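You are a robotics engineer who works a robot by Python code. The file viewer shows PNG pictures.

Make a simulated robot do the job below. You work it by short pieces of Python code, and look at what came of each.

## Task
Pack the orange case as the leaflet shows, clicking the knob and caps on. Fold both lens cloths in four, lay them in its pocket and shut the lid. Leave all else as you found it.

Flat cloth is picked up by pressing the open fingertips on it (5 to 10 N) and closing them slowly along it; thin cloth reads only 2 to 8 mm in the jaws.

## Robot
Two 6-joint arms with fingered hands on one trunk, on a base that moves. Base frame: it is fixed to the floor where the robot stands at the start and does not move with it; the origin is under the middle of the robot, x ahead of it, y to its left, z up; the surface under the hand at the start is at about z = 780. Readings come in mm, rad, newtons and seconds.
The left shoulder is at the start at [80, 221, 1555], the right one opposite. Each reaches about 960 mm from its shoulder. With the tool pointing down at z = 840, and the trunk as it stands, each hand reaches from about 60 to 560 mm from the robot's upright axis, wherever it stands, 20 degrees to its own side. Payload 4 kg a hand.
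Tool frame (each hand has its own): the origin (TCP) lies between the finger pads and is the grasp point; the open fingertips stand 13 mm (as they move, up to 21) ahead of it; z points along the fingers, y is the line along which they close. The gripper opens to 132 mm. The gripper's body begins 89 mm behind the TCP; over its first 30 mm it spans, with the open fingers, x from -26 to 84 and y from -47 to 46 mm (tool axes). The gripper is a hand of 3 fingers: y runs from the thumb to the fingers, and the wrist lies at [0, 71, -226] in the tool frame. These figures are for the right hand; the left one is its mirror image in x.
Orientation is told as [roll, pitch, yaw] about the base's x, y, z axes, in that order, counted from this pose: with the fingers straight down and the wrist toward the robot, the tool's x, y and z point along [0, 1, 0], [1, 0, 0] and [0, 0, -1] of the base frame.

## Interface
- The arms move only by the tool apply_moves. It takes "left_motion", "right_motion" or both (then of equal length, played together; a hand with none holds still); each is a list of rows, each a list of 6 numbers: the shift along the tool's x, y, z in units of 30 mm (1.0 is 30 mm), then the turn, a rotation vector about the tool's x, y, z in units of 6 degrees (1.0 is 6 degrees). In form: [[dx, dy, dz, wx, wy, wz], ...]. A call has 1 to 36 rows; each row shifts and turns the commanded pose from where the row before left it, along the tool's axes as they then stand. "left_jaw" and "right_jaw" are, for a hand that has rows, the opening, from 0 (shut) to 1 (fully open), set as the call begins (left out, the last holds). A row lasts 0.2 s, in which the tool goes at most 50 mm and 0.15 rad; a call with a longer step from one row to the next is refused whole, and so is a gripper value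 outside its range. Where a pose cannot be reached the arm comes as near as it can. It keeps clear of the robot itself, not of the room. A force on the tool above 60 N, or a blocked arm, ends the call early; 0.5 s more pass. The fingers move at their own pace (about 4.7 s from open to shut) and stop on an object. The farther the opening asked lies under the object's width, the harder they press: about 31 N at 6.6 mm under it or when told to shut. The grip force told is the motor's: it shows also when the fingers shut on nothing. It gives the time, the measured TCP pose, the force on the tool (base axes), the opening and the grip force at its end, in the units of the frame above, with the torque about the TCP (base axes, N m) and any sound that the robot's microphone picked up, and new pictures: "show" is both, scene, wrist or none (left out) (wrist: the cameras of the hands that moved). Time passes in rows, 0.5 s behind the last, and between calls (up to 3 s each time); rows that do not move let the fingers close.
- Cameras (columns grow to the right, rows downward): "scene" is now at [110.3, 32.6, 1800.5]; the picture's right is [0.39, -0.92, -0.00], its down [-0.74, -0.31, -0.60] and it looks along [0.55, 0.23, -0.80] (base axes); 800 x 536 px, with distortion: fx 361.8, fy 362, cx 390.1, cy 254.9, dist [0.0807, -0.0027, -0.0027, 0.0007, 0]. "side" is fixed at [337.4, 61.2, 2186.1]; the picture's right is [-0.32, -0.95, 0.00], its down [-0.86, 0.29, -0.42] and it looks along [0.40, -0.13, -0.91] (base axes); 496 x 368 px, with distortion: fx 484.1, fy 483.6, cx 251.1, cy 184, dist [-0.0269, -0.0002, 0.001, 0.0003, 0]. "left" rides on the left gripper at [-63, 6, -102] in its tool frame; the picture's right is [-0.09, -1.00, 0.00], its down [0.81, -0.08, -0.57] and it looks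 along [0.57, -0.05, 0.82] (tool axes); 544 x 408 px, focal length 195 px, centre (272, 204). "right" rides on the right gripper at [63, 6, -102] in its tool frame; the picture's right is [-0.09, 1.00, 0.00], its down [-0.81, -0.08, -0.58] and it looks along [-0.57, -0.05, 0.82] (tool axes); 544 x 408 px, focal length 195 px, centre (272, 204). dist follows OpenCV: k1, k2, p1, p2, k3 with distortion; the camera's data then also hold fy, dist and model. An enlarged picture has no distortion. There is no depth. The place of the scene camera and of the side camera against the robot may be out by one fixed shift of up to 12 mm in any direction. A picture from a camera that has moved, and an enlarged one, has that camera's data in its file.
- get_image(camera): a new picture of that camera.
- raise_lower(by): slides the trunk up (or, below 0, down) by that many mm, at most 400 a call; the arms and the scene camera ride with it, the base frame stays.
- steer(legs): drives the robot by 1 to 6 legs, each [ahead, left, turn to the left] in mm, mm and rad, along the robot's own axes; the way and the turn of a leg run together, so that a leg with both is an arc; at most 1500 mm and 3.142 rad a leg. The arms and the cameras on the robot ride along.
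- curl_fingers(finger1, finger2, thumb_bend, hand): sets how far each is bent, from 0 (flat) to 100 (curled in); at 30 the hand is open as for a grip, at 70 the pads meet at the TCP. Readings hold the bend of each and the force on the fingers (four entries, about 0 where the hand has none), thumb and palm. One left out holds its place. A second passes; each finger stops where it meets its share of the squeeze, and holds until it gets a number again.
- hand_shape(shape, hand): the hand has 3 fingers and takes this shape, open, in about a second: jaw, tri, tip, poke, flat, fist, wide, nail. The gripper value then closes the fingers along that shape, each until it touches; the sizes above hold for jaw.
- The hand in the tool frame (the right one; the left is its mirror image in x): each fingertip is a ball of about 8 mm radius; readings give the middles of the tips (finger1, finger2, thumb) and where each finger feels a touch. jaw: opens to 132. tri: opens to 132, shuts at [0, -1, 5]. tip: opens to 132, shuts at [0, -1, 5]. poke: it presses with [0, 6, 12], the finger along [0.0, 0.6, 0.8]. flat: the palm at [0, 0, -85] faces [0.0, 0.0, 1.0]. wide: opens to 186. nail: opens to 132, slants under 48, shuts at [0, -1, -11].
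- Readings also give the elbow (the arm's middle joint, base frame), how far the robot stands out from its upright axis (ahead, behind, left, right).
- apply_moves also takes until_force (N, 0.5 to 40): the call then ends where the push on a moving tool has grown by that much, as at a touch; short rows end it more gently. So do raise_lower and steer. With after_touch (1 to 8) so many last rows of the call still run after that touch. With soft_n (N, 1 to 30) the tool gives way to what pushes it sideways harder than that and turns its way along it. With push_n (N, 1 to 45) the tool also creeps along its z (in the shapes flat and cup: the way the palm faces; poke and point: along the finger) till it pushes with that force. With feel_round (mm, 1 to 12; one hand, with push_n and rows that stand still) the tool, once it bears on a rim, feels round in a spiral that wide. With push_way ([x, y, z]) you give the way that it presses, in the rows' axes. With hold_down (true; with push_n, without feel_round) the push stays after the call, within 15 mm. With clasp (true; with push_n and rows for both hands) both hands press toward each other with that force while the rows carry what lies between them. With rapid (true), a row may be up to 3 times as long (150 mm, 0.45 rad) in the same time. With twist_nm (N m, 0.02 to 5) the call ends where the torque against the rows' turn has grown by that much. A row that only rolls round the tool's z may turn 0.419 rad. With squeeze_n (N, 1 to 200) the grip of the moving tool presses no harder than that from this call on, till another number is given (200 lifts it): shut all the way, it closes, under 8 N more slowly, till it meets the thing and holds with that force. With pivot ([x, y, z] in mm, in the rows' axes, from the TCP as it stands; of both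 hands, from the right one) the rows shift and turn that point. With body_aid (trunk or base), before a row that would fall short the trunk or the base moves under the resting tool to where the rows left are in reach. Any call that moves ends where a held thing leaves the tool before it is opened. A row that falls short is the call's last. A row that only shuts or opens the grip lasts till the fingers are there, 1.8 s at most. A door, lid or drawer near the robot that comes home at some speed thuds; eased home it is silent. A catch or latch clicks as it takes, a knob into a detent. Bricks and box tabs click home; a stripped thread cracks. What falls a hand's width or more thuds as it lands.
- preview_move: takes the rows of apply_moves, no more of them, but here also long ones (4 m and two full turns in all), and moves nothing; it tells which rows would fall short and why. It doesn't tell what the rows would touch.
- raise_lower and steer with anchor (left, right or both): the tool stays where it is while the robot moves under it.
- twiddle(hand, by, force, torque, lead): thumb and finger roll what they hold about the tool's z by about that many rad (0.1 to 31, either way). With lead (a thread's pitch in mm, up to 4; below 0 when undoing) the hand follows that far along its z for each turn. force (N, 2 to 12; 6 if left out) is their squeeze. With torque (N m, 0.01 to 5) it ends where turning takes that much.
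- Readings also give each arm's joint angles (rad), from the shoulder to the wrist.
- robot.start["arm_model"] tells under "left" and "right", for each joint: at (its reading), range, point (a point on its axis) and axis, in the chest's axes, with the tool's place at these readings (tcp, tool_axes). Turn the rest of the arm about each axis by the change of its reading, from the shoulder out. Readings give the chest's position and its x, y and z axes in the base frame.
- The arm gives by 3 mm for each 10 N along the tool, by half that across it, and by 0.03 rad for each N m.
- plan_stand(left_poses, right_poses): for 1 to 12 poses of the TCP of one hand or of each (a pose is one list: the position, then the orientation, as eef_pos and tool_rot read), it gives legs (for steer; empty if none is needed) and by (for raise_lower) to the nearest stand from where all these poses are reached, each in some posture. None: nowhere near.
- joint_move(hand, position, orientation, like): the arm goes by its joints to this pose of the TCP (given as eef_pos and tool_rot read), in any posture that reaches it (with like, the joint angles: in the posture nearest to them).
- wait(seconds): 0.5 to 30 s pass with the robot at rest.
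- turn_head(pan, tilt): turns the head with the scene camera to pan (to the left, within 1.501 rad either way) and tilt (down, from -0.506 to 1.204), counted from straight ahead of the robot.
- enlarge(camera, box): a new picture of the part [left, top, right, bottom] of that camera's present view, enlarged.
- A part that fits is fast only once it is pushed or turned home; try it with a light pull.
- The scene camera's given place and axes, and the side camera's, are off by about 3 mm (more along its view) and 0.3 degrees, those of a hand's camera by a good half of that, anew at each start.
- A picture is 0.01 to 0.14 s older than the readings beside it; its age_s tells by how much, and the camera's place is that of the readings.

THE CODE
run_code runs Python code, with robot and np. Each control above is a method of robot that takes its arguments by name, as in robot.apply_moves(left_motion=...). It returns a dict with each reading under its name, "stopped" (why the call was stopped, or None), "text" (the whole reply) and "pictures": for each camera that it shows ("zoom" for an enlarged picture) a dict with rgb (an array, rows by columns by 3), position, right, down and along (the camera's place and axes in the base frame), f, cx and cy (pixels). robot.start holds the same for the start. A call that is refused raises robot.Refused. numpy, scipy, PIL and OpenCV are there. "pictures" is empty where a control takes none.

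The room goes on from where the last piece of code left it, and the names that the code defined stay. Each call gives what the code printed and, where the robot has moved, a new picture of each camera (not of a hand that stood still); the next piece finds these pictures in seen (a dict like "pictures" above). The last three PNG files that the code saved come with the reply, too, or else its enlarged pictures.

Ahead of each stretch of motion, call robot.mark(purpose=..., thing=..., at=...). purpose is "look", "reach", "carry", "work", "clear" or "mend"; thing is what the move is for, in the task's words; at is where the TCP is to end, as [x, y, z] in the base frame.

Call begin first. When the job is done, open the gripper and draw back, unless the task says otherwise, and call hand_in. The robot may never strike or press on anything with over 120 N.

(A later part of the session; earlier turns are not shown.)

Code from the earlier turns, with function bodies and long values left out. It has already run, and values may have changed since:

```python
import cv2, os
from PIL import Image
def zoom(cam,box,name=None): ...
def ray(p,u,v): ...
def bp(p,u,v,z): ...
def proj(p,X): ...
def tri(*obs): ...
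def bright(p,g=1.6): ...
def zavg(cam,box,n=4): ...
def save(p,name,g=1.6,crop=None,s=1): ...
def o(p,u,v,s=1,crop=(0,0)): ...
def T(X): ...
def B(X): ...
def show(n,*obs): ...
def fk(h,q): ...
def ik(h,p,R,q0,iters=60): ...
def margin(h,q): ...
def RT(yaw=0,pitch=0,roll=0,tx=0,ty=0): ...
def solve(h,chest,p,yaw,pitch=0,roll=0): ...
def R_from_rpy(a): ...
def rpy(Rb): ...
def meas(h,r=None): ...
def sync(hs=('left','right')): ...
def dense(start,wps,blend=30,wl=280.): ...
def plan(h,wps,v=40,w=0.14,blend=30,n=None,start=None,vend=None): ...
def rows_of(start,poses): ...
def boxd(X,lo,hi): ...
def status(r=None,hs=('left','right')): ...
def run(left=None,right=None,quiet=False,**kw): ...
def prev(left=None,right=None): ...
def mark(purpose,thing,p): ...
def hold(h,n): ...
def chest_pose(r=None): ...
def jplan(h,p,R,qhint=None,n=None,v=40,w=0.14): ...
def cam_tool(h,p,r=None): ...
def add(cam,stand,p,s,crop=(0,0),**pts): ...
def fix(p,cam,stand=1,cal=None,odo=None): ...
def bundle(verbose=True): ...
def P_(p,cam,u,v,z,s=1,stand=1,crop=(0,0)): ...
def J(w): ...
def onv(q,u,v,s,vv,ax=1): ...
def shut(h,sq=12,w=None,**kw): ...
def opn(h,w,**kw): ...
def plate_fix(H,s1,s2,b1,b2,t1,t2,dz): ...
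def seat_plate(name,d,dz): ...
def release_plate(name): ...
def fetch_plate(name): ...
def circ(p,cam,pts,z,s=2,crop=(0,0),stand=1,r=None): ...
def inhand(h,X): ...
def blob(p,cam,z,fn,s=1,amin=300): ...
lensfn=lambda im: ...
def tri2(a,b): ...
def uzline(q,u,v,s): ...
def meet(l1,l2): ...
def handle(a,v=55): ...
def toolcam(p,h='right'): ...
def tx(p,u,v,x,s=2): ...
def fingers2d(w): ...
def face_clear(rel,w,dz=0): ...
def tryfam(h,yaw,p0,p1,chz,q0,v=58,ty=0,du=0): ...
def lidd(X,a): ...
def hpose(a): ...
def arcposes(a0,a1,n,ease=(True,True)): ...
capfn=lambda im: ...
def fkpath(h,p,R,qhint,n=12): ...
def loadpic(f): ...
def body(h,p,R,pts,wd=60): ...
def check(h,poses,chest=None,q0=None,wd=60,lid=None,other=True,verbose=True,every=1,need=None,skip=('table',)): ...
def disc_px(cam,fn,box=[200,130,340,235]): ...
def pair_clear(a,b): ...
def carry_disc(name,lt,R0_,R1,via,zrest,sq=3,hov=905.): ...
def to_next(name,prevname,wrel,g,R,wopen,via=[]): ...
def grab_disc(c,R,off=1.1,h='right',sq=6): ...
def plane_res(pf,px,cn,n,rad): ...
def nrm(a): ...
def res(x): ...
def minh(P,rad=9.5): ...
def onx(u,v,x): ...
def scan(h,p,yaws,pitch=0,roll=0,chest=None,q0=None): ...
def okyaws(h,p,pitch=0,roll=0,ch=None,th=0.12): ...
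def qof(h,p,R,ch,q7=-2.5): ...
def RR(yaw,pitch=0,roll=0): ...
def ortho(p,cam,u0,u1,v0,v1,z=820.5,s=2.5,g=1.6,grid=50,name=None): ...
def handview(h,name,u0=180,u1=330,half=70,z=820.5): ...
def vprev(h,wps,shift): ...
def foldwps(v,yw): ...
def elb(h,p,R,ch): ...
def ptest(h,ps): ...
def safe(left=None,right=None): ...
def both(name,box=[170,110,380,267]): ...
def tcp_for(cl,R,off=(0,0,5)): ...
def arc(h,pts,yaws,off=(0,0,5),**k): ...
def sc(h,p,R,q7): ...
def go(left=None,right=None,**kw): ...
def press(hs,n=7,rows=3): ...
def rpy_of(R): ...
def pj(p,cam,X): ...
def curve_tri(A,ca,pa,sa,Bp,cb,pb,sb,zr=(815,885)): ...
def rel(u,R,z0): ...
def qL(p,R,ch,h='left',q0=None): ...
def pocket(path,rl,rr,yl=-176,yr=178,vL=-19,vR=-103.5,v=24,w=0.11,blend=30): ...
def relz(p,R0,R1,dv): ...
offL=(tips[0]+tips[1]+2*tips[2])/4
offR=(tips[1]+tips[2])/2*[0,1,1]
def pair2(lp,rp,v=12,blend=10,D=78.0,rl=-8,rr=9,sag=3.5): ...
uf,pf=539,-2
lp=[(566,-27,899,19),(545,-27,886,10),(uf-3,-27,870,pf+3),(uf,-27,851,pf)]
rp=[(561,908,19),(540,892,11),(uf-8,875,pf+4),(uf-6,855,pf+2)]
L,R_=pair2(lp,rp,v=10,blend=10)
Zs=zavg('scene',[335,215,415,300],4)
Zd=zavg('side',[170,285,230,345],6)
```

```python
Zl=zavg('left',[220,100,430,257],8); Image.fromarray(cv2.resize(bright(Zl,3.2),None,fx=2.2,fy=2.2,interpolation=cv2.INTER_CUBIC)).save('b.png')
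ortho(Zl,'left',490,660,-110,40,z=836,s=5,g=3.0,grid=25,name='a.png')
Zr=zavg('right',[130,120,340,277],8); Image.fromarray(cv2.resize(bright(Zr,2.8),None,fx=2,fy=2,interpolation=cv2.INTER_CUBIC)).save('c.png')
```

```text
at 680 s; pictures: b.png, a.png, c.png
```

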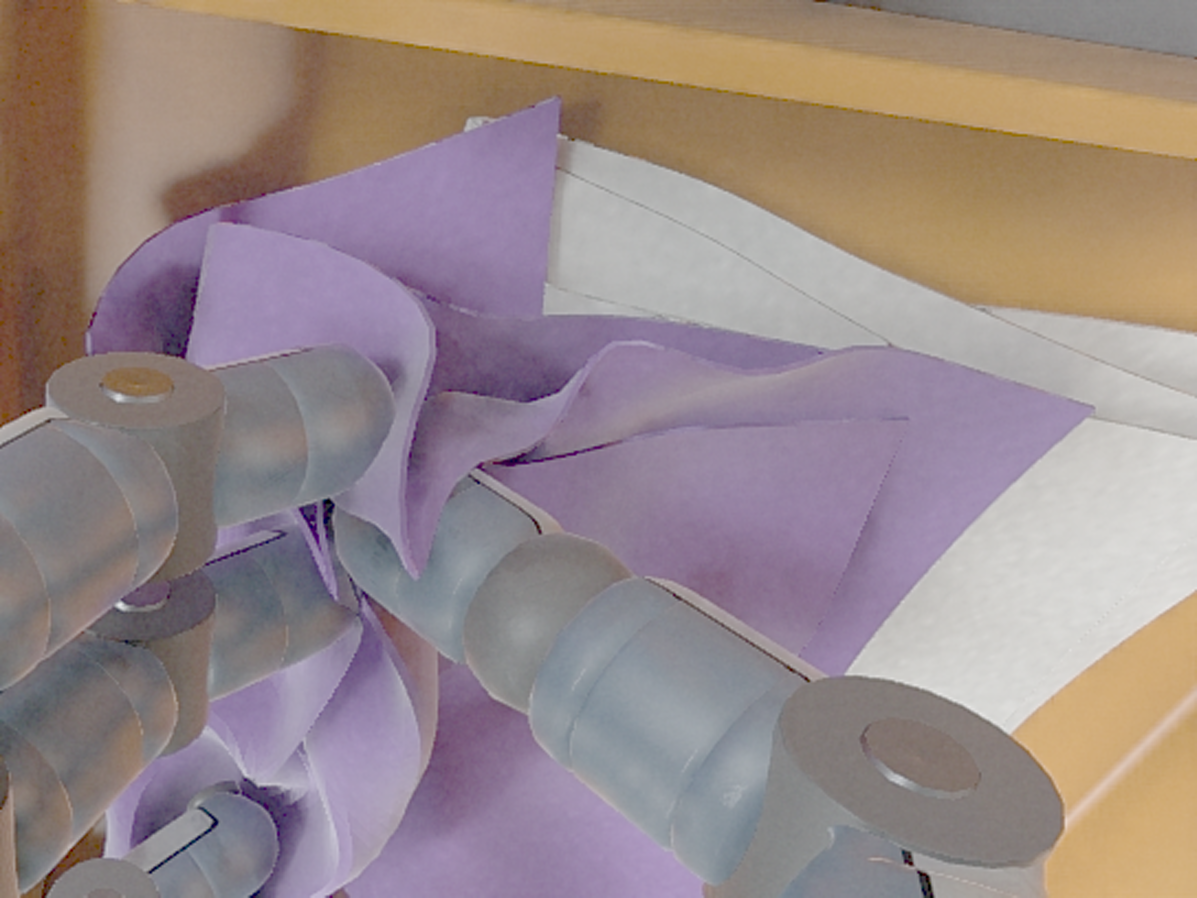

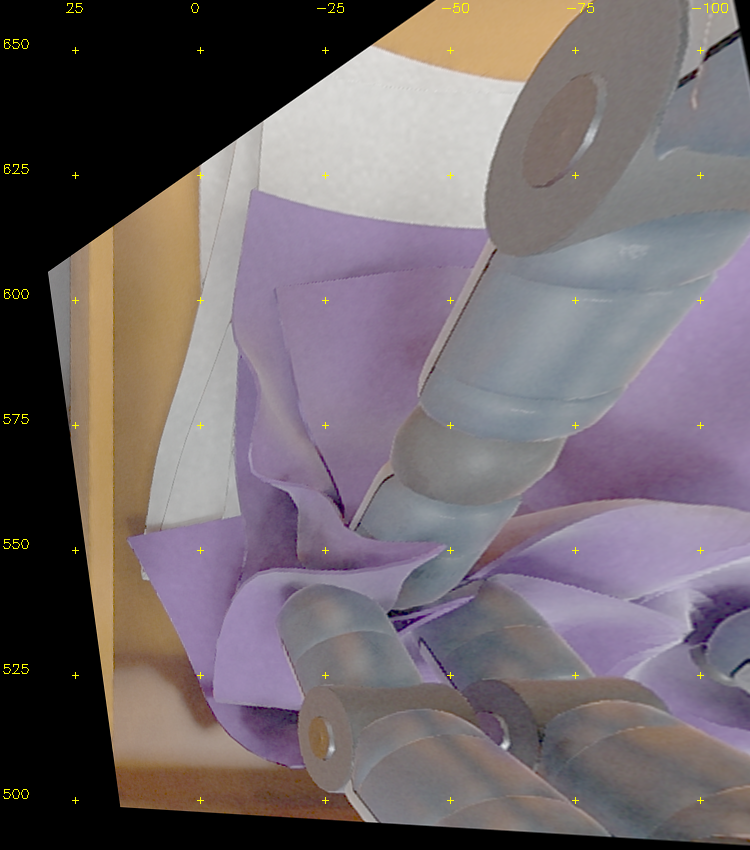

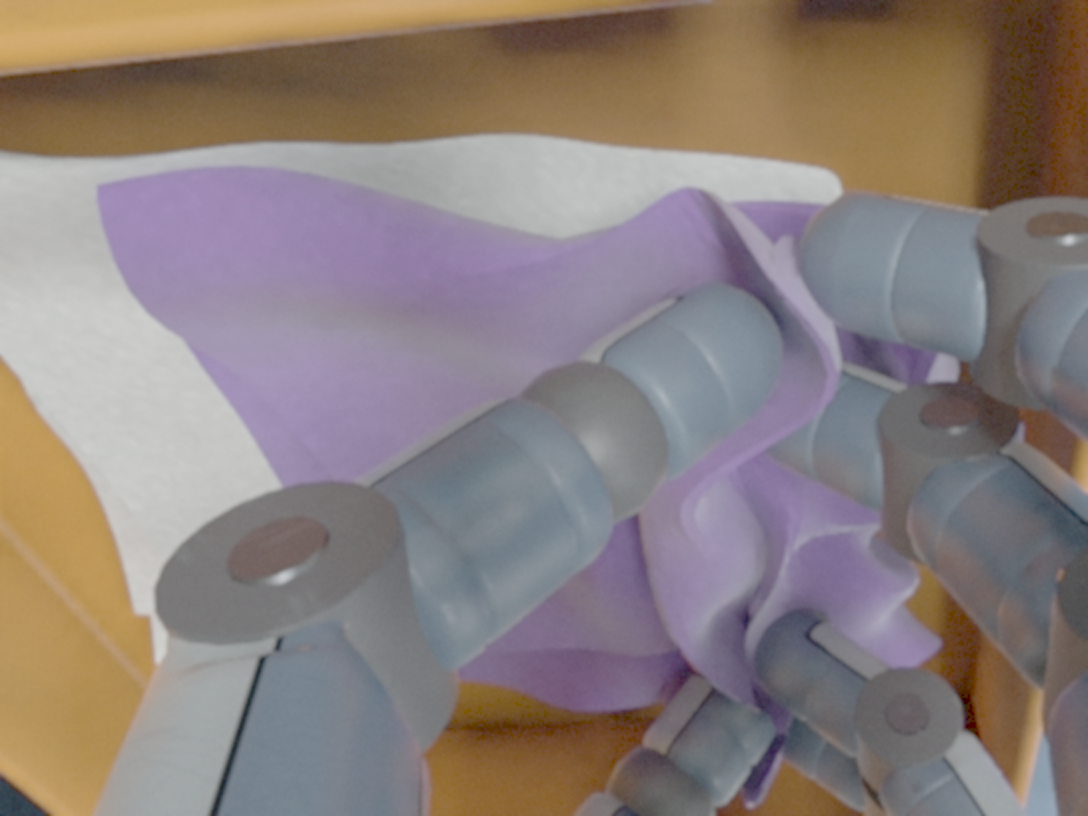

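```python
lp1=[(550,-27,895,12),(595,-28,935,30),(648,-28,932,42),(654,-28,908,44),(620,-28,904,44),(588,-27,896,43)]
rp1=[(546,902,13),(595,944,30),(652,942,42),(657,926,44),(621,921,44),(586,908,43)]
L,R_=pair2(lp1,rp1,v=16,blend=16,D=77.5)
for a,b in zip(L,R_): print((a[0]+a[1]@offL).round(),(b[0]+b[1]@offR).round())
check('left',L,wd=3); check('right',R_,wd=3); pair_clear(L,R_); print(ptest('left',L),ptest('right',R_))
for (u,z,pt) in ((550,871,40),(552,868,36),(548,874,44)):
    for h,off,v_,R in (('left',offL,-27,RT(-178,pt,-8)),('right',offR,-104,RT(180,pt,9))):
        ps=[(tcp_for((u,v_,z),R,off),R)]
        print(u,z,pt,end=' '); check(h,ps,wd=3); print('   open',end=' '); check(h,ps,wd=21)
```

```text
[541. -27. 858.] [ 535. -104.  863.]
[544. -27. 873.] [ 539. -104.  878.]
[548. -27. 887.] [ 544. -104.  894.]
[556. -27. 900.] [ 552. -105.  907.]
[567. -27. 910.] [ 564. -105.  918.]
[578. -28. 920.] [ 577. -105.  928.]
[589. -28. 930.] [ 589. -105.  939.]
[602. -28. 935.] [ 603. -105.  944.]
[618. -28. 934.] [ 620. -105.  943.]
[633. -28. 933.] [ 636. -105.  943.]
[646. -28. 930.] [ 650. -105.  941.]
[652. -28. 918.] [ 655. -104.  932.]
[649. -28. 908.] [ 651. -104.  925.]
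[634. -28. 906.] [ 636. -104.  923.]
[619. -28. 903.] [ 620. -104.  920.]
[604. -28. 900.] [ 604. -104.  915.]
[593. -27. 897.] [ 592. -104.  910.]
[588. -27. 896.] [ 586. -104.  908.]
left 18 rows; ikerr 0.0 margin 0.37 dq 0.35 {'table': (25, 'tip'), 'front': (11, 'finger'), 'back': (38, 'tip'), 'div': (32, 'tip'), 'other': (35, 'wrist')} q [-0.43 -0.13  0.    1.36 -2.12 -0.4  -0.82]
right 18 rows; ikerr 0.0 margin 0.52 dq 0.27 {'table': (30, 'tip'), 'front': (16, 'finger'), 'rwall': (20, 'tip'), 'other': (35, 'wrist')} q [-0.57 -0.08  0.    1.36 -1.89 -0.47 -1.04]
arms clear by 32
ok ok
550 871 40 left 1 rows; ikerr 0.0 margin 0.82 dq 1.88 {'table': (28, 'tip'), 'front': (6, 'finger'), 'div': (27, 'finger'), 'parts': (38, 'cam')} q [-0.48 -0.19  0.    1.36 -2.04 -0.44 -0.85]
   open left 1 rows; ikerr 0.0 margin 0.82 dq 1.88 {'table': (22, 'tip'), 'front': (4, 'finger'), 'div': (27, 'finger'), 'parts': (38, 'cam'), 'other': (38, 'finger')} q [-0.48 -0.19  0.    1.36 -2.04 -0.44 -0.85]
550 871 40 right 1 rows; ikerr 0.0 margin 0.97 dq 1.64 {'table': (34, 'tip'), 'front': (11, 'finger'), 'rwall': (20, 'finger')} q [-0.62 -0.11  0.    1.31 -1.9  -0.52 -0.99]
   open right 1 rows; ikerr 0.0 margin 0.97 dq 1.64 {'table': (28, 'tip'), 'front': (8, 'finger'), 'rwall': (18, 'finger'), 'other': (39, 'finger')} q [-0.62 -0.11  0.    1.31 -1.9  -0.52 -0.99]
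552 868 36 left 1 rows; ikerr 0.0 margin 0.98 dq 1.66 {'table': (26, 'tip'), 'front': (7, 'finger'), 'div': (28, 'finger'), 'parts': (36, 'cam')} q [-0.46 -0.18  0.    1.39 -1.83 -0.37 -1.07]
   open left 1 rows; ikerr 0.0 margin 0.98 dq 1.66 {'table': (20, 'tip'), 'front': (5, 'finger'), 'div': (27, 'finger'), 'parts': (36, 'cam'), 'other': (39, 'finger')} q [-0.46 -0.18  0.    1.39 -1.83 -0.37 -1.07]
552 868 36 right 1 rows; ikerr 0.0 margin 1.06 dq 1.45 {'table': (31, 'tip'), 'front': (12, 'finger'), 'rwall': (20, 'finger')} q [-0.6  -0.1   0.    1.33 -1.71 -0.47 -1.16]
   open right 1 rows; ikerr 0.0 margin 1.06 dq 1.45 {'table': (26, 'tip'), 'front': (10, 'finger'), 'rwall': (19, 'finger')} q [-0.6  -0.1   0.    1.33 -1.71 -0.47 -1.16]
548 874 44 left 1 rows; ikerr 0.0 margin 0.66 dq 2.04 {'table': (30, 'tip'), 'front': (5, 'finger'), 'div': (27, 'finger'), 'parts': (39, 'cam')} q [-0.49 -0.19  0.    1.33 -2.2  -0.51 -0.7 ]
   open left 1 rows; ikerr 0.0 margin 0.66 dq 2.04 {'table': (24, 'tip'), 'front': (4, 'finger'), 'div': (26, 'finger'), 'parts': (39, 'cam'), 'other': (38, 'finger')} q [-0.49 -0.19  0.    1.33 -2.2  -0.51 -0.7 ]
548 874 44 right 1 rows; ikerr 0.0 margin 0.82 dq 1.78 {'table': (37, 'tip'), 'front': (10, 'finger'), 'rwall': (19, 'finger')} q [-0.64 -0.11  0.    1.28 -2.04 -0.59 -0.85]
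   open right 1 rows; ikerr 0.0 margin 0.82 dq 1.78 {'table': (31, 'tip'), 'front': (7, 'finger'), 'rwall': (17, 'finger'), 'other': (39, 'finger')} q [-0.64 -0.11  0.    1.28 -2.04 -0.59 -0.85]
at 680 s; pictures: scene, side
```

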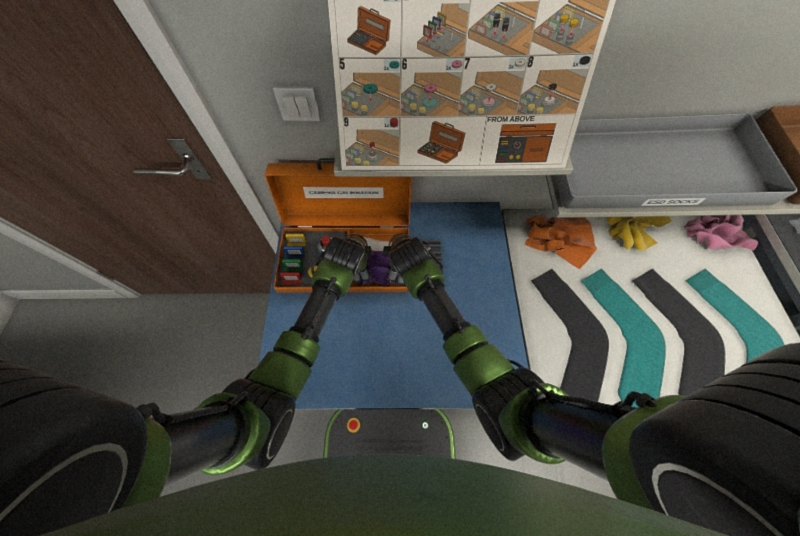

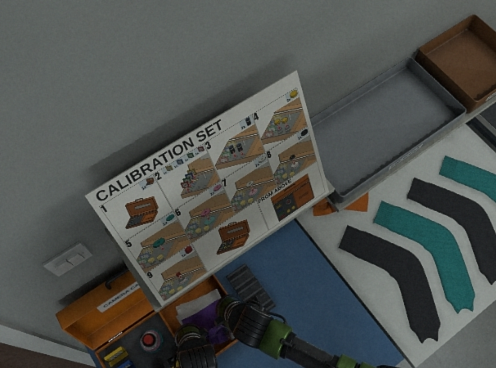

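```python
lp1=[(550,-28,895,14),(595,-29,935,31),(648,-29,932,42),(654,-29,908,44),(620,-29,904,44),(588,-28,896,43)]
rp1=[(546,902,15),(595,944,31),(652,942,42),(657,926,44),(621,921,44),(586,908,43)]
L,R_=pair2(lp1,rp1,v=11,blend=16,D=76)
check('left',L,wd=3,need=5); check('right',R_,wd=3,need=5); pair_clear(L,R_); safe(L,R_)
mark('mend','purple lens cloth',L[-1][0])
r=run(L,R_)
both('b.png',box=[120,60,424,288])
Zs=zavg('scene',[335,205,415,295],4); Image.fromarray(bright(Zs,1.8)).save('a.png')
Zl=zavg('left',[160,50,360,200],6); Image.fromarray(cv2.resize(bright(Zl,2.8),None,fx=2,fy=2,interpolation=cv2.INTER_CUBIC)).save('c.png')
```

```text
left 25 rows; ikerr 0.0 margin 0.37 dq 0.23 {'table': (23, 'tip'), 'front': (10, 'finger'), 'back': (38, 'tip'), 'div': (32, 'tip'), 'other': (35, 'wrist')} q [-0.43 -0.13  0.    1.36 -2.11 -0.4  -0.82]
right 25 rows; ikerr 0.0 margin 0.52 dq 0.18 {'table': (28, 'tip'), 'front': (14, 'finger'), 'rwall': (21, 'tip'), 'other': (34, 'wrist')} q [-0.57 -0.07  0.    1.36 -1.89 -0.47 -1.04]
arms clear by 31
left at [580.67 -26.88 895.5 ] cmd-err [-0.13  0.87  0.97] [-0.13 -0.23 -0.1 ] F [ 2.78 -2.2  -1.9 ] w 0.0 g 20.0
right at [ 585.53 -104.45  909.1 ] cmd-err [ 1.   -0.18 -3.92] [-0.51  0.03  0.13] F [-0.2   1.42  2.7 ] w 0.8 g 18.0
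t 685.0 chest z 1537.5 stopped: None ["left joints allow a turn about the tool's z of: [0.175, -1.047]", "right joints allow a turn about the tool's z of: [5.411, -0.349]"]
at 685 s; pictures: scene, right, left, side, b.png, a.png, c.png
```

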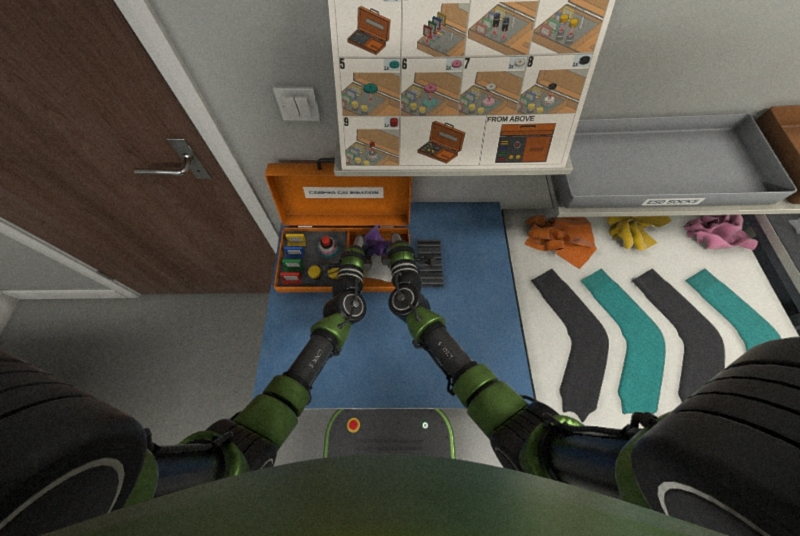

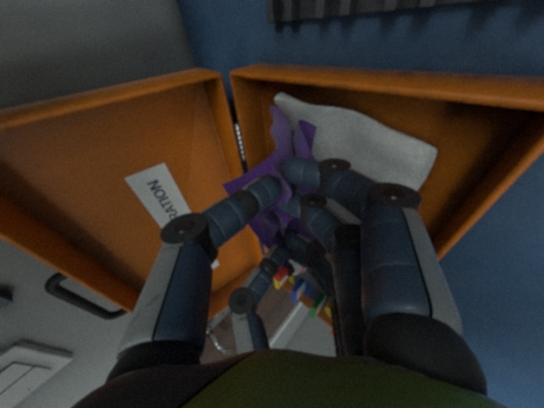

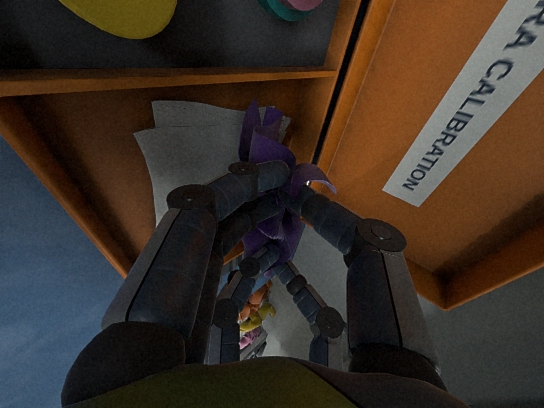

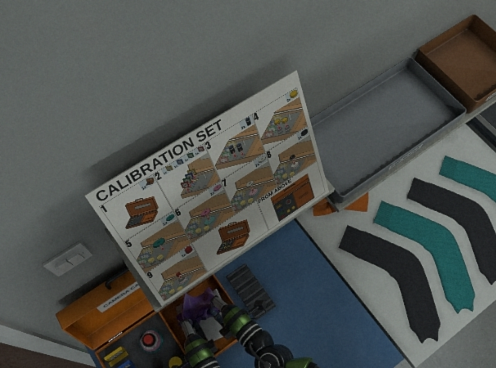

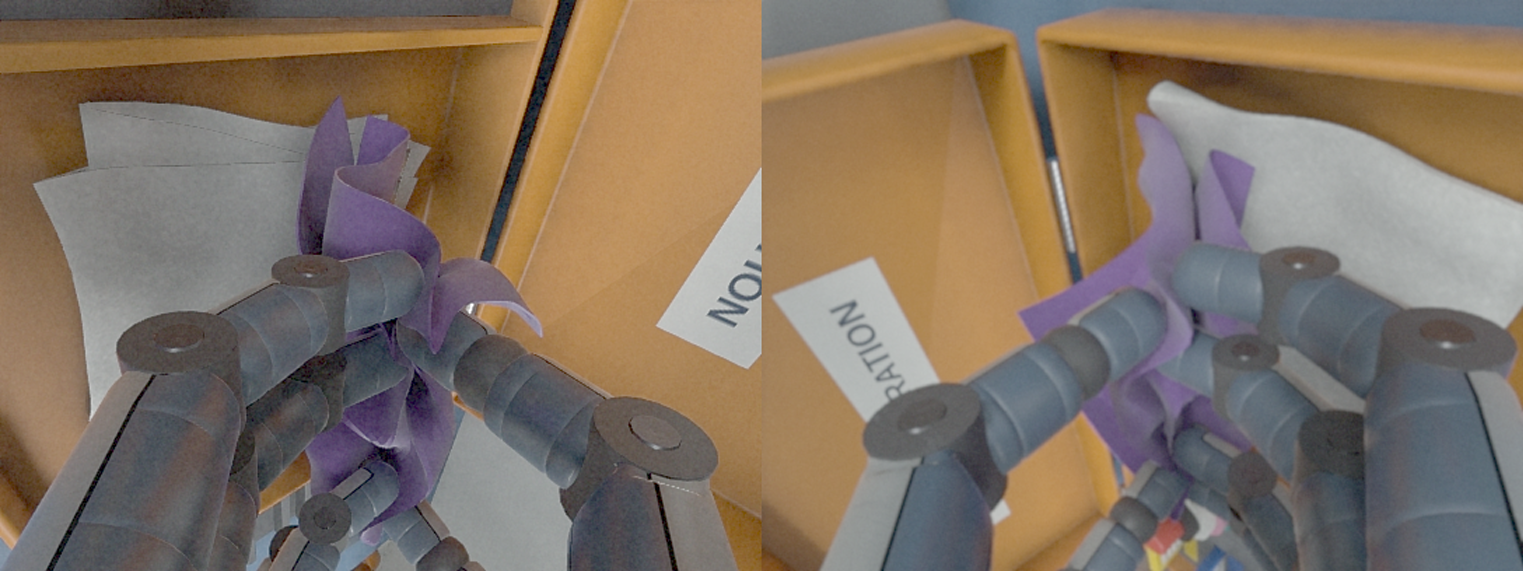

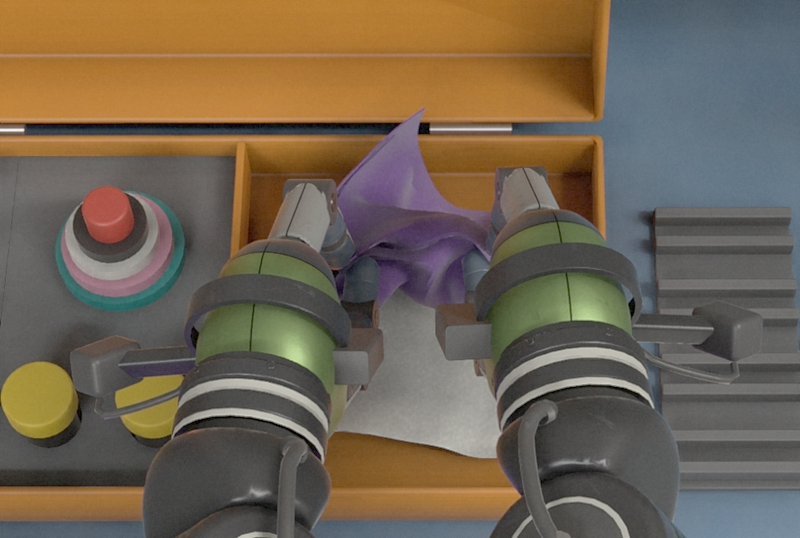

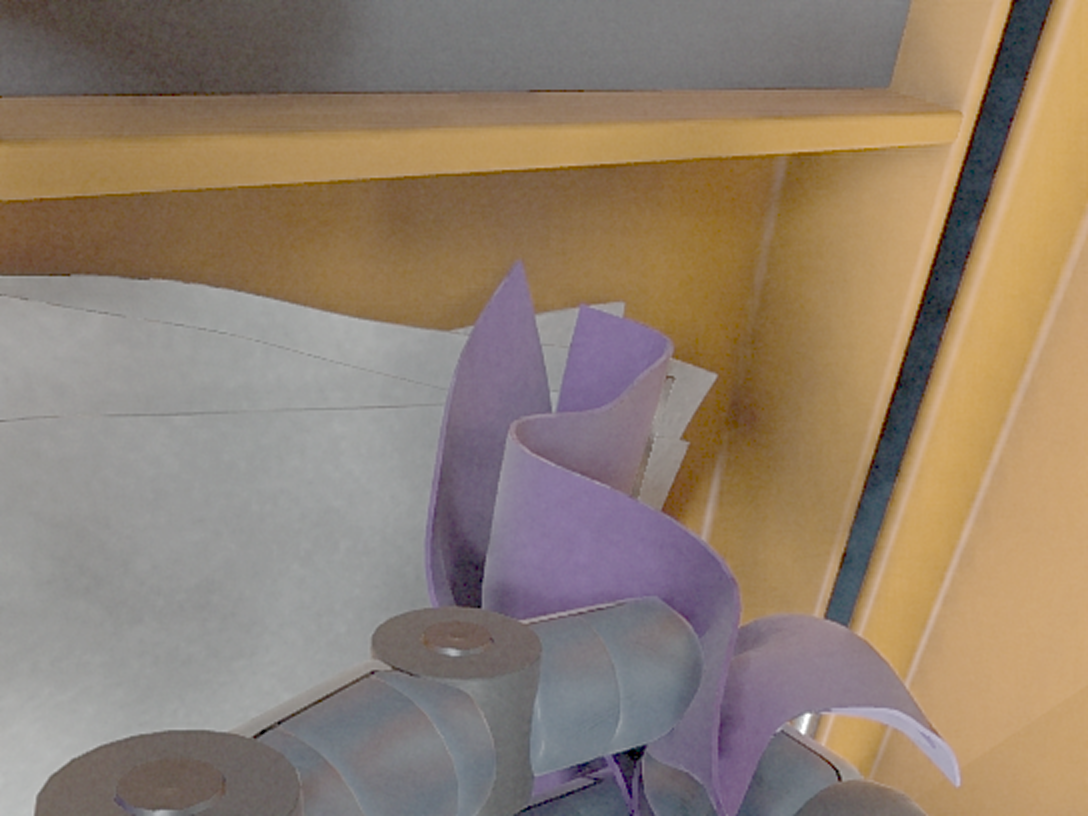

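```python
for z in (828,835):
    print(z,'top corner',P_(Zl,'left',519,260,z,2).round(),'lower corner',P_(Zl,'left',581,306,z,2).round(),'belly',P_(Zl,'left',671,345,z+8,2).round())
Zr=zavg('right',[210,80,390,215],6); Image.fromarray(cv2.resize(bright(Zr,2.8),None,fx=2,fy=2,interpolation=cv2.INTER_CUBIC)).save('c.png')
Zb=zavg('right',[120,60,424,288],1)
print('near fold hem',P_(Zb,'right',1254-762,168,832,1.4).round(),'belly',P_(Zb,'right',1212-762,150,838,1.4).round(),'far hem',P_(Zb,'right',1138-762,115,840,1.4).round(),P_(Zb,'right',1138-762,115,860,1.4).round())
print('far corner',tri2((Zl,'left',1,957,785,2),(Zs,'scene',1,424,108,1)))
Zd=zavg('side',[170,285,230,345],6); Image.fromarray(cv2.resize(bright(Zd,2.2),None,fx=2,fy=2,interpolation=cv2.INTER_CUBIC)).save('b.png')
```

```text
828 top corner [619.   4. 828.] lower corner [632.  -3. 828.] belly [645.  -8. 836.]
835 top corner [613.   7. 835.] lower corner [626.  -1. 835.] belly [637.  -5. 843.]
near fold hem [ 603. -113.  832.] belly [ 616. -118.  838.] far hem [ 647. -125.  840.] [ 627. -134.  860.]
far corner (array([663.18, -63.83, 902.34]), [1.0, 1.0])
at 685 s; pictures: c.png, b.png
```

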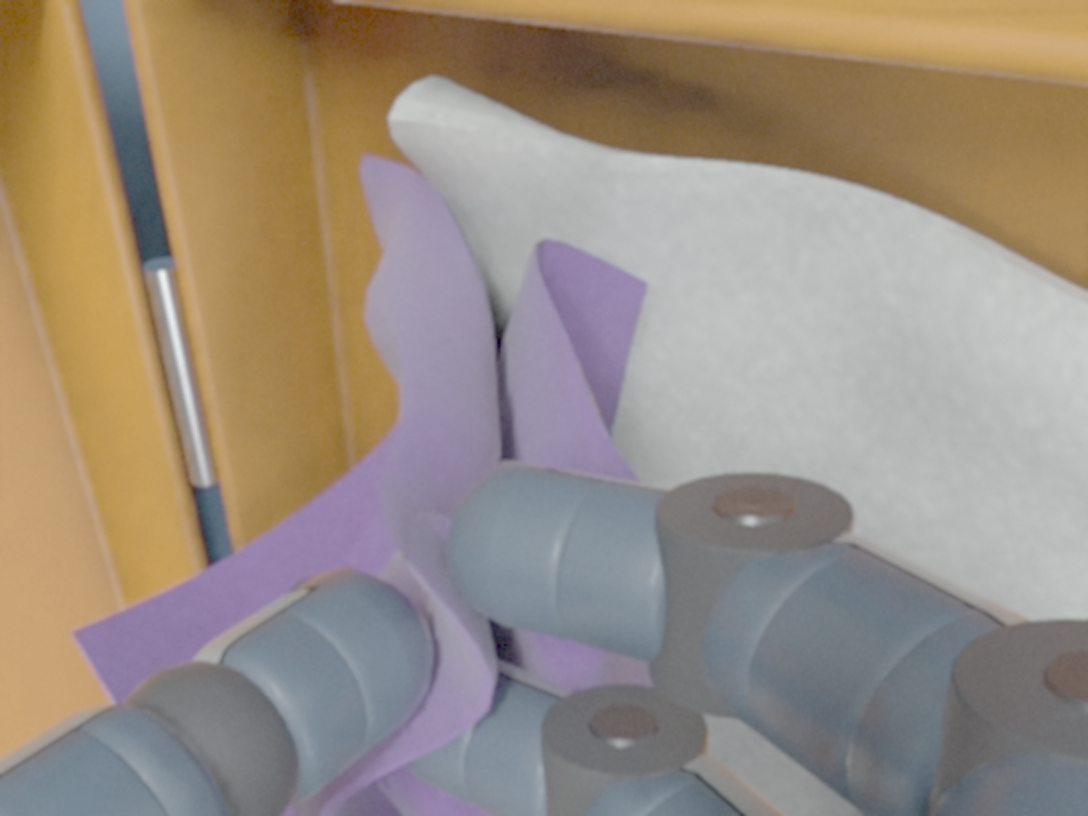

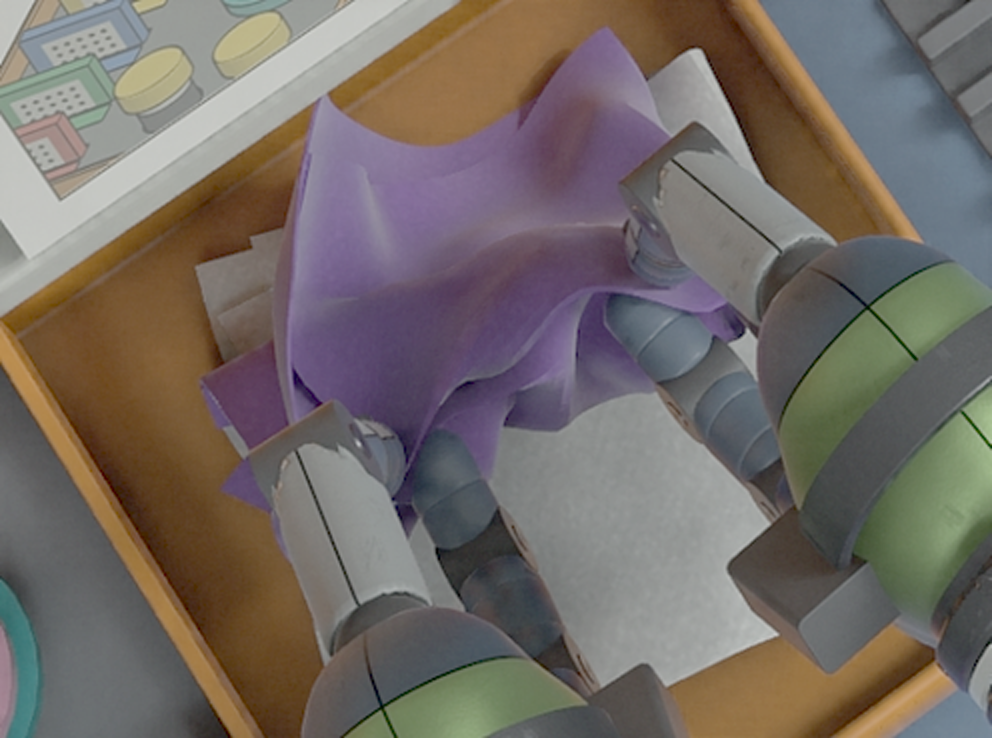

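```python
lp1=[(568,-28,896,43),(546,-28,894,42)]
rp1=[(566,919,43),(543,919,42)]
L,R_=pair2(lp1,rp1,v=9,blend=10,D=76)
check('left',L,wd=3,need=5); check('right',R_,wd=3,need=5); pair_clear(L,R_); safe(L,R_)
mark('carry','purple lens cloth',L[-1][0])
r=run(L,R_)
Zl=zavg('left',[190,60,390,210],6); Image.fromarray(cv2.resize(bright(Zl,2.8),None,fx=1.8,fy=1.8,interpolation=cv2.INTER_CUBIC)).save('a.png')
Zr=zavg('right',[190,80,390,230],6); Image.fromarray(cv2.resize(bright(Zr,2.8),None,fx=1.8,fy=1.8,interpolation=cv2.INTER_CUBIC)).save('c.png')
Zd=zavg('side',[170,285,230,345],6); Image.fromarray(cv2.resize(bright(Zd,2.2),None,fx=2,fy=2,interpolation=cv2.INTER_CUBIC)).save('b.png')
```

```text
left 7 rows; ikerr 0.0 margin 0.75 dq 0.03 {'front': (22, 'finger'), 'div': (39, 'tip'), 'other': (32, 'tip')} q [-0.49 -0.22  0.    1.44 -2.   -0.45 -0.91]
right 7 rows; ikerr 0.0 margin 0.98 dq 0.04 {'other': (35, 'wrist')} q [-0.65 -0.17  0.    1.5  -1.73 -0.53 -1.2 ]
arms clear by 34
left at [538.65 -27.91 894.  ] cmd-err [-0.21 -0.16  1.36] [-0.19 -0.02 -0.1 ] F [ 4.54 -2.95  0.2 ] w 0.0 g 20.0
right at [ 542.7 -102.3  920.3] cmd-err [ 1.   -0.65 -3.69] [-0.69  0.18  0.11] F [-0.38  1.16  1.3 ] w 0.8 g 18.2
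t 686.8 chest z 1537.5 stopped: None ["left joints allow a turn about the tool's z of: [0.175, -0.873]", "right joints allow a turn about the tool's z of: [5.411, -0.349]"]
at 687 s; pictures: scene, right, left, side, a.png, c.png, b.png
```

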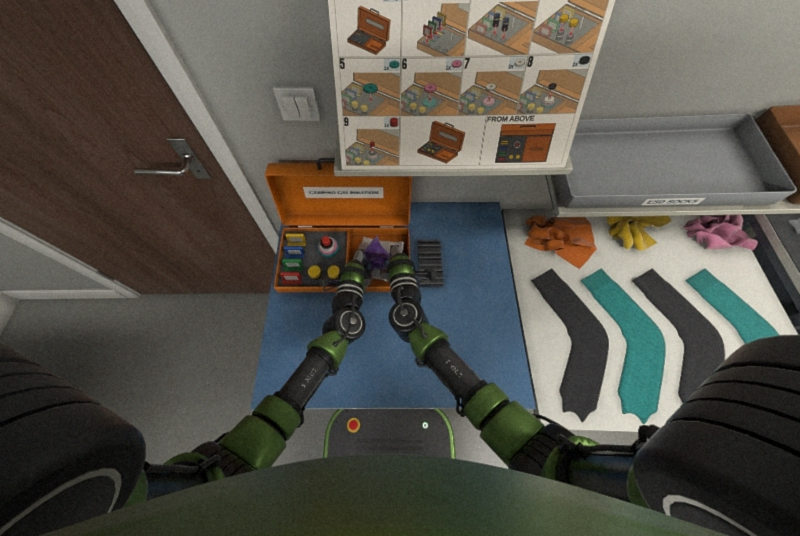

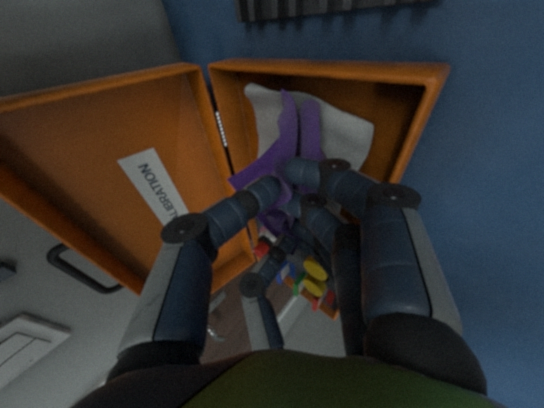

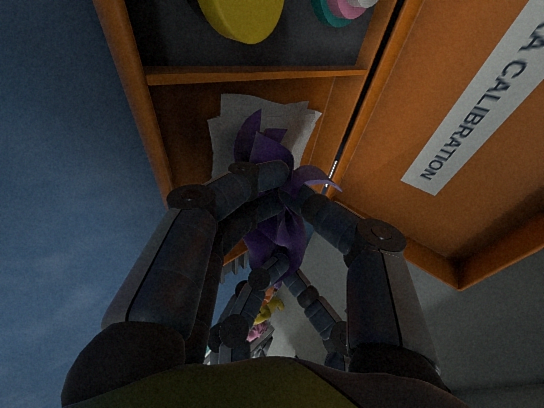

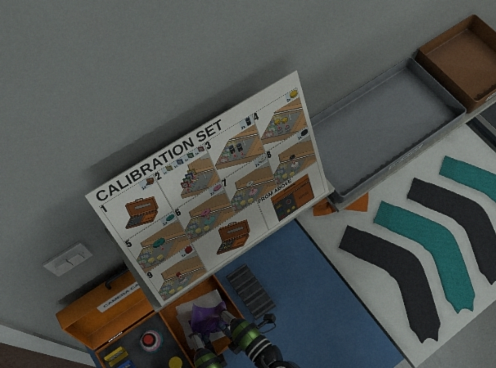

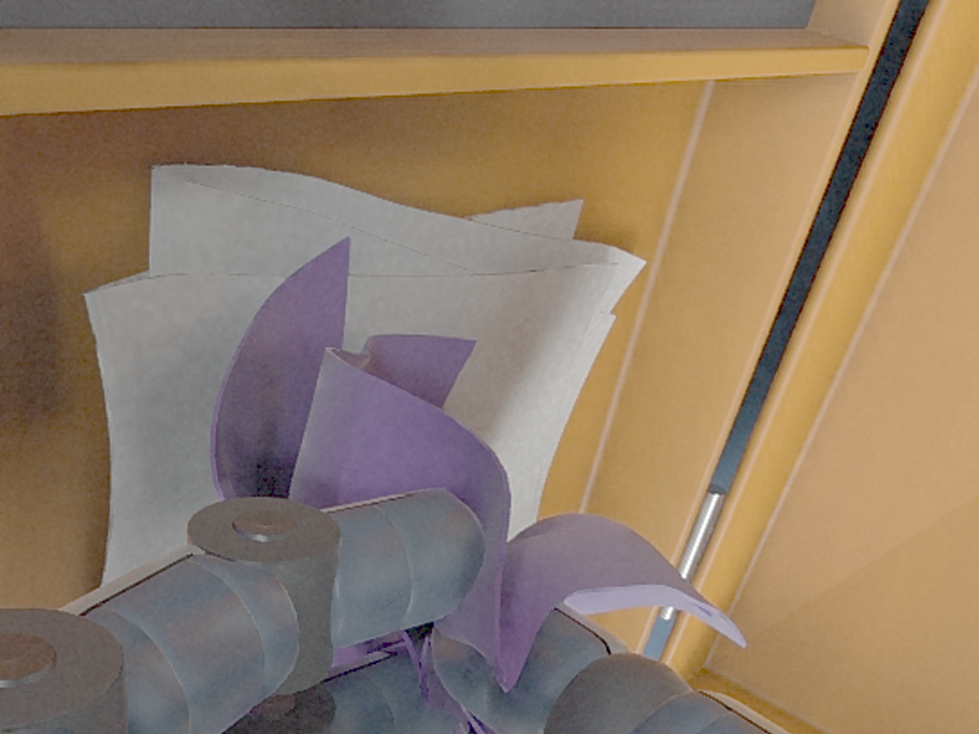

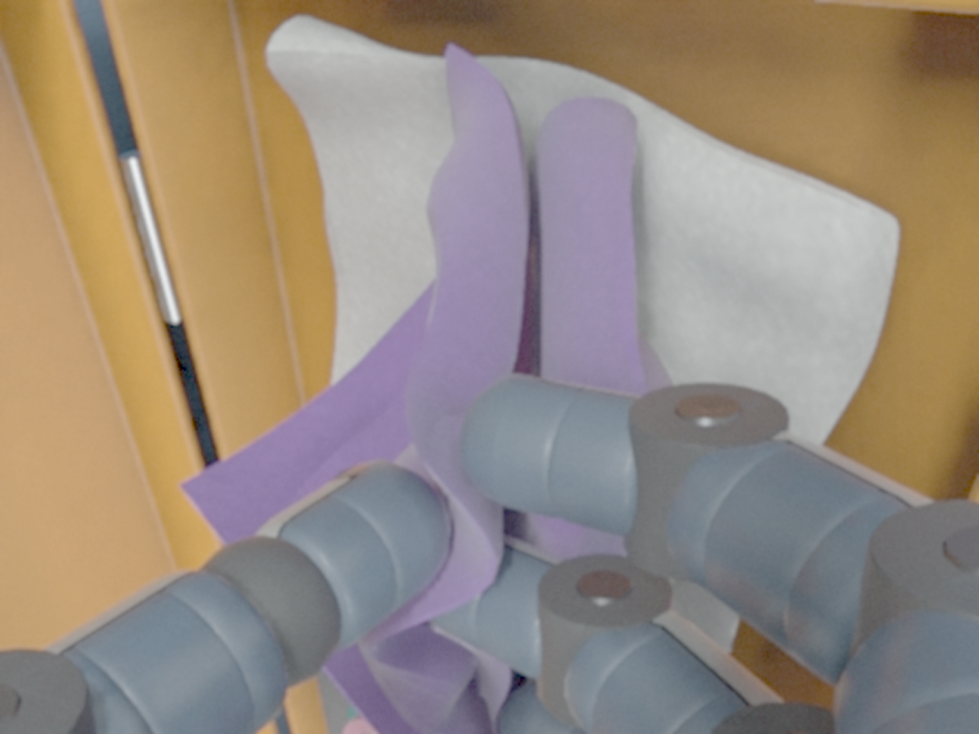

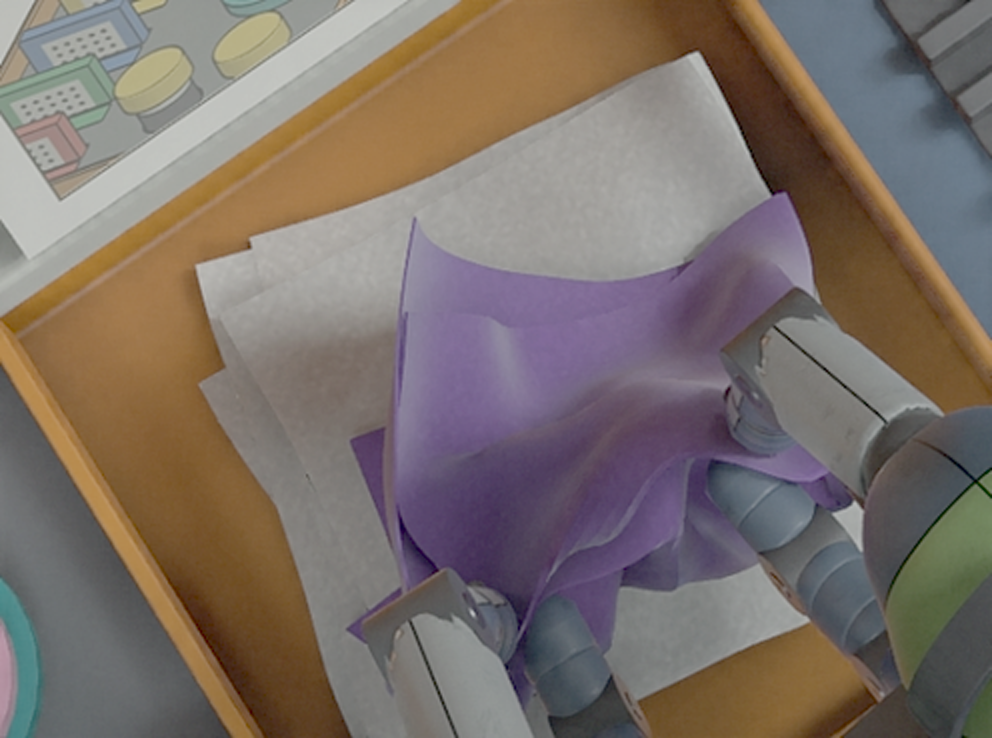

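```python
for z in (829,836):
    print(z,'top corner',P_(Zl,'left',349,237,z,1.8).round(),'lower corner',P_(Zl,'left',476,341,z,1.8).round())
for z in (830,838,846): print(z,'near fold',P_(Zr,'right',590,97,z,1.8).round(),'far fold',P_(Zr,'right',450,44,z,1.8).round())
print('far fold',tri2((Zr,'right',1,450,44,1.8),(Zd,'side',1,786,190,2)))
print('far corner',tri2((Zl,'left',1,745,646,1.8),(Zd,'side',1,414,217,2)))
Zr2=zavg('right',[270,80,350,140],10); Image.fromarray(cv2.resize(bright(Zr2,2.8),None,fx=1.6,fy=1.6,interpolation=cv2.INTER_CUBIC)).save('c.png')
Zs=zavg('scene',[350,230,410,290],8); Image.fromarray(bright(Zs,2.2)).save('a.png')
```

```text
829 top corner [580.  -4. 829.] lower corner [615. -28. 829.]
836 top corner [574.  -1. 836.] lower corner [607. -24. 836.]
830 near fold [ 574. -126.  830.] far fold [ 604. -132.  830.]
838 near fold [ 569. -129.  838.] far fold [ 598. -134.  838.]
846 near fold [ 564. -132.  846.] far fold [ 591. -137.  846.]
far fold (array([ 596.87, -134.  ,  838.76]), [0.5, 0.5])
far corner (array([625.7 , -60.81, 902.54]), [0.1, 0.1])
at 687 s; pictures: c.png, a.png
```

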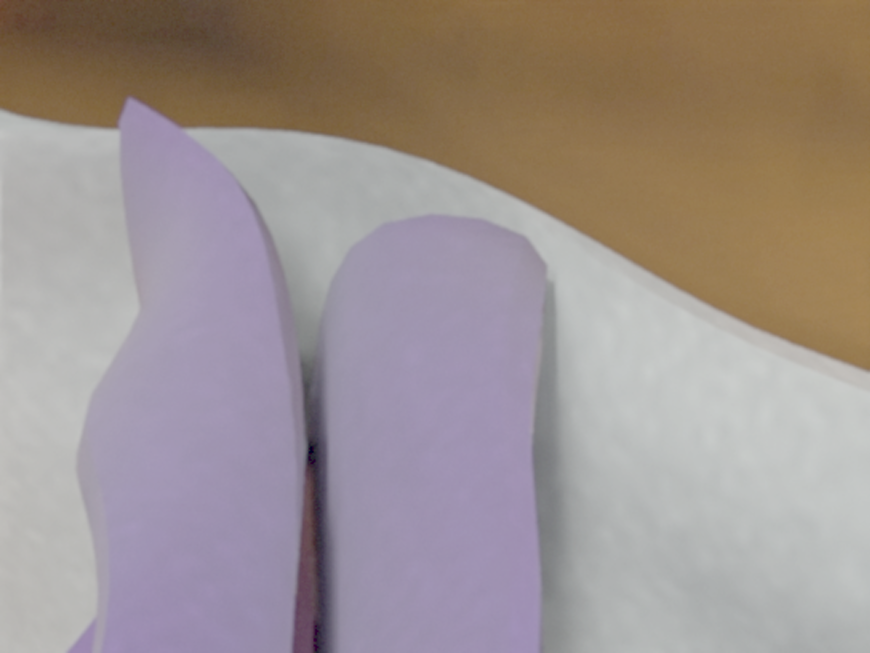

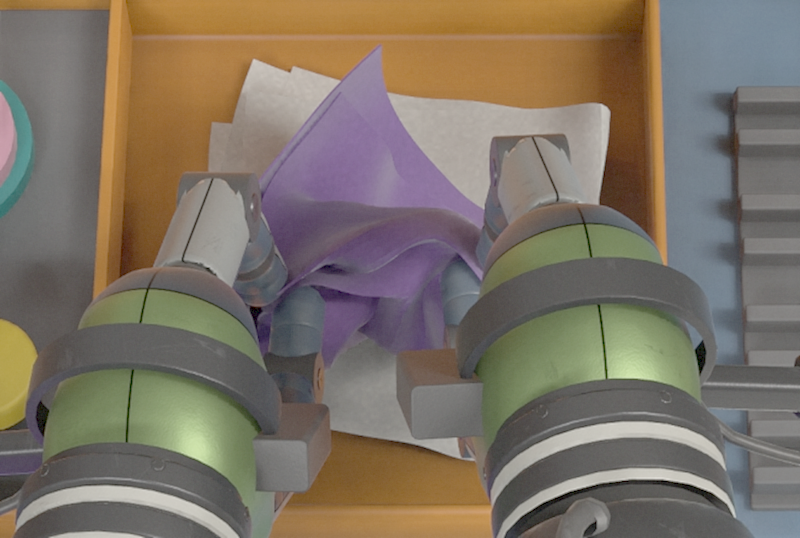

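```python
lp1=[(542,-26,888,42),(542,-24,880,42),(548,-23,872,41)]
rp1=[(527,908,43),(523,892,44),(540,877,43)]
L,R_=pair2(lp1,rp1,v=3.2,blend=5,D=76)
for a,b in zip(L,R_): print((a[0]+a[1]@offL).round(),(b[0]+b[1]@offR).round())
Rs=[(p-[0,0,3.7],R) for p,R in R_]
check('left',L,wd=3,need=3); check('right',Rs,wd=3,need=3); pair_clear(L,R_); safe(L,R_)
mark('carry','purple lens cloth',L[-1][0])
r=run(L,R_,until_force=10)
Zl=zavg('left',[190,70,400,227],6); Image.fromarray(cv2.resize(bright(Zl,2.8),None,fx=1.8,fy=1.8,interpolation=cv2.INTER_CUBIC)).save('a.png')
Zr=zavg('right',[170,80,380,237],6); Image.fromarray(cv2.resize(bright(Zr,2.8),None,fx=1.8,fy=1.8,interpolation=cv2.INTER_CUBIC)).save('c.png')
Zd=zavg('side',[170,285,230,345],6); Image.fromarray(cv2.resize(bright(Zd,2.2),None,fx=2,fy=2,interpolation=cv2.INTER_CUBIC)).save('b.png')
```

```text
[545. -28. 893.] [ 540. -101.  917.]
[544. -27. 890.] [ 534. -100.  913.]
[542. -26. 888.] [528. -99. 908.]
[542. -25. 885.] [526. -99. 902.]
[542. -25. 882.] [524. -98. 897.]
[543. -24. 880.] [525. -98. 891.]
[544. -24. 877.] [529. -98. 887.]
[546. -23. 875.] [534. -99. 882.]
[547. -23. 873.] [538. -99. 878.]
[548. -23. 872.] [540. -99. 877.]
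left 10 rows; ikerr 0.0 margin 0.76 dq 0.02 {'table': (29, 'tip'), 'front': (6, 'finger'), 'div': (24, 'finger'), 'parts': (39, 'cam'), 'other': (34, 'finger')} q [-0.47 -0.19  0.    1.36 -2.1  -0.44 -0.8 ]
right 10 rows; ikerr 0.0 margin 0.88 dq 0.05 {'table': (36, 'tip'), 'front': (11, 'finger'), 'rwall': (24, 'finger'), 'other': (28, 'tip')} q [-0.67 -0.12  0.    1.29 -1.98 -0.6  -0.9 ]
arms clear by 31
left at [541.04 -22.47 871.7 ] cmd-err [0.42 0.28 0.95] [-0.16  0.06  0.04] F [ 3.99 -2.36 -1.5 ] w 0.0 g 20.0
right at [539.2  -99.36 878.5 ] cmd-err [ 0.83  0.21 -3.47] [-0.21  0.08  0.18] F [-0.73  1.37  3.2 ] w 0.8 g 17.3
t 689.7 chest z 1537.5 stopped: None ["left joints allow a turn about the tool's z of: [0.175, -5.585]", "right joints allow a turn about the tool's z of: [5.236, -0.524]"]
at 690 s; pictures: scene, right, left, side, a.png, c.png, b.png
```

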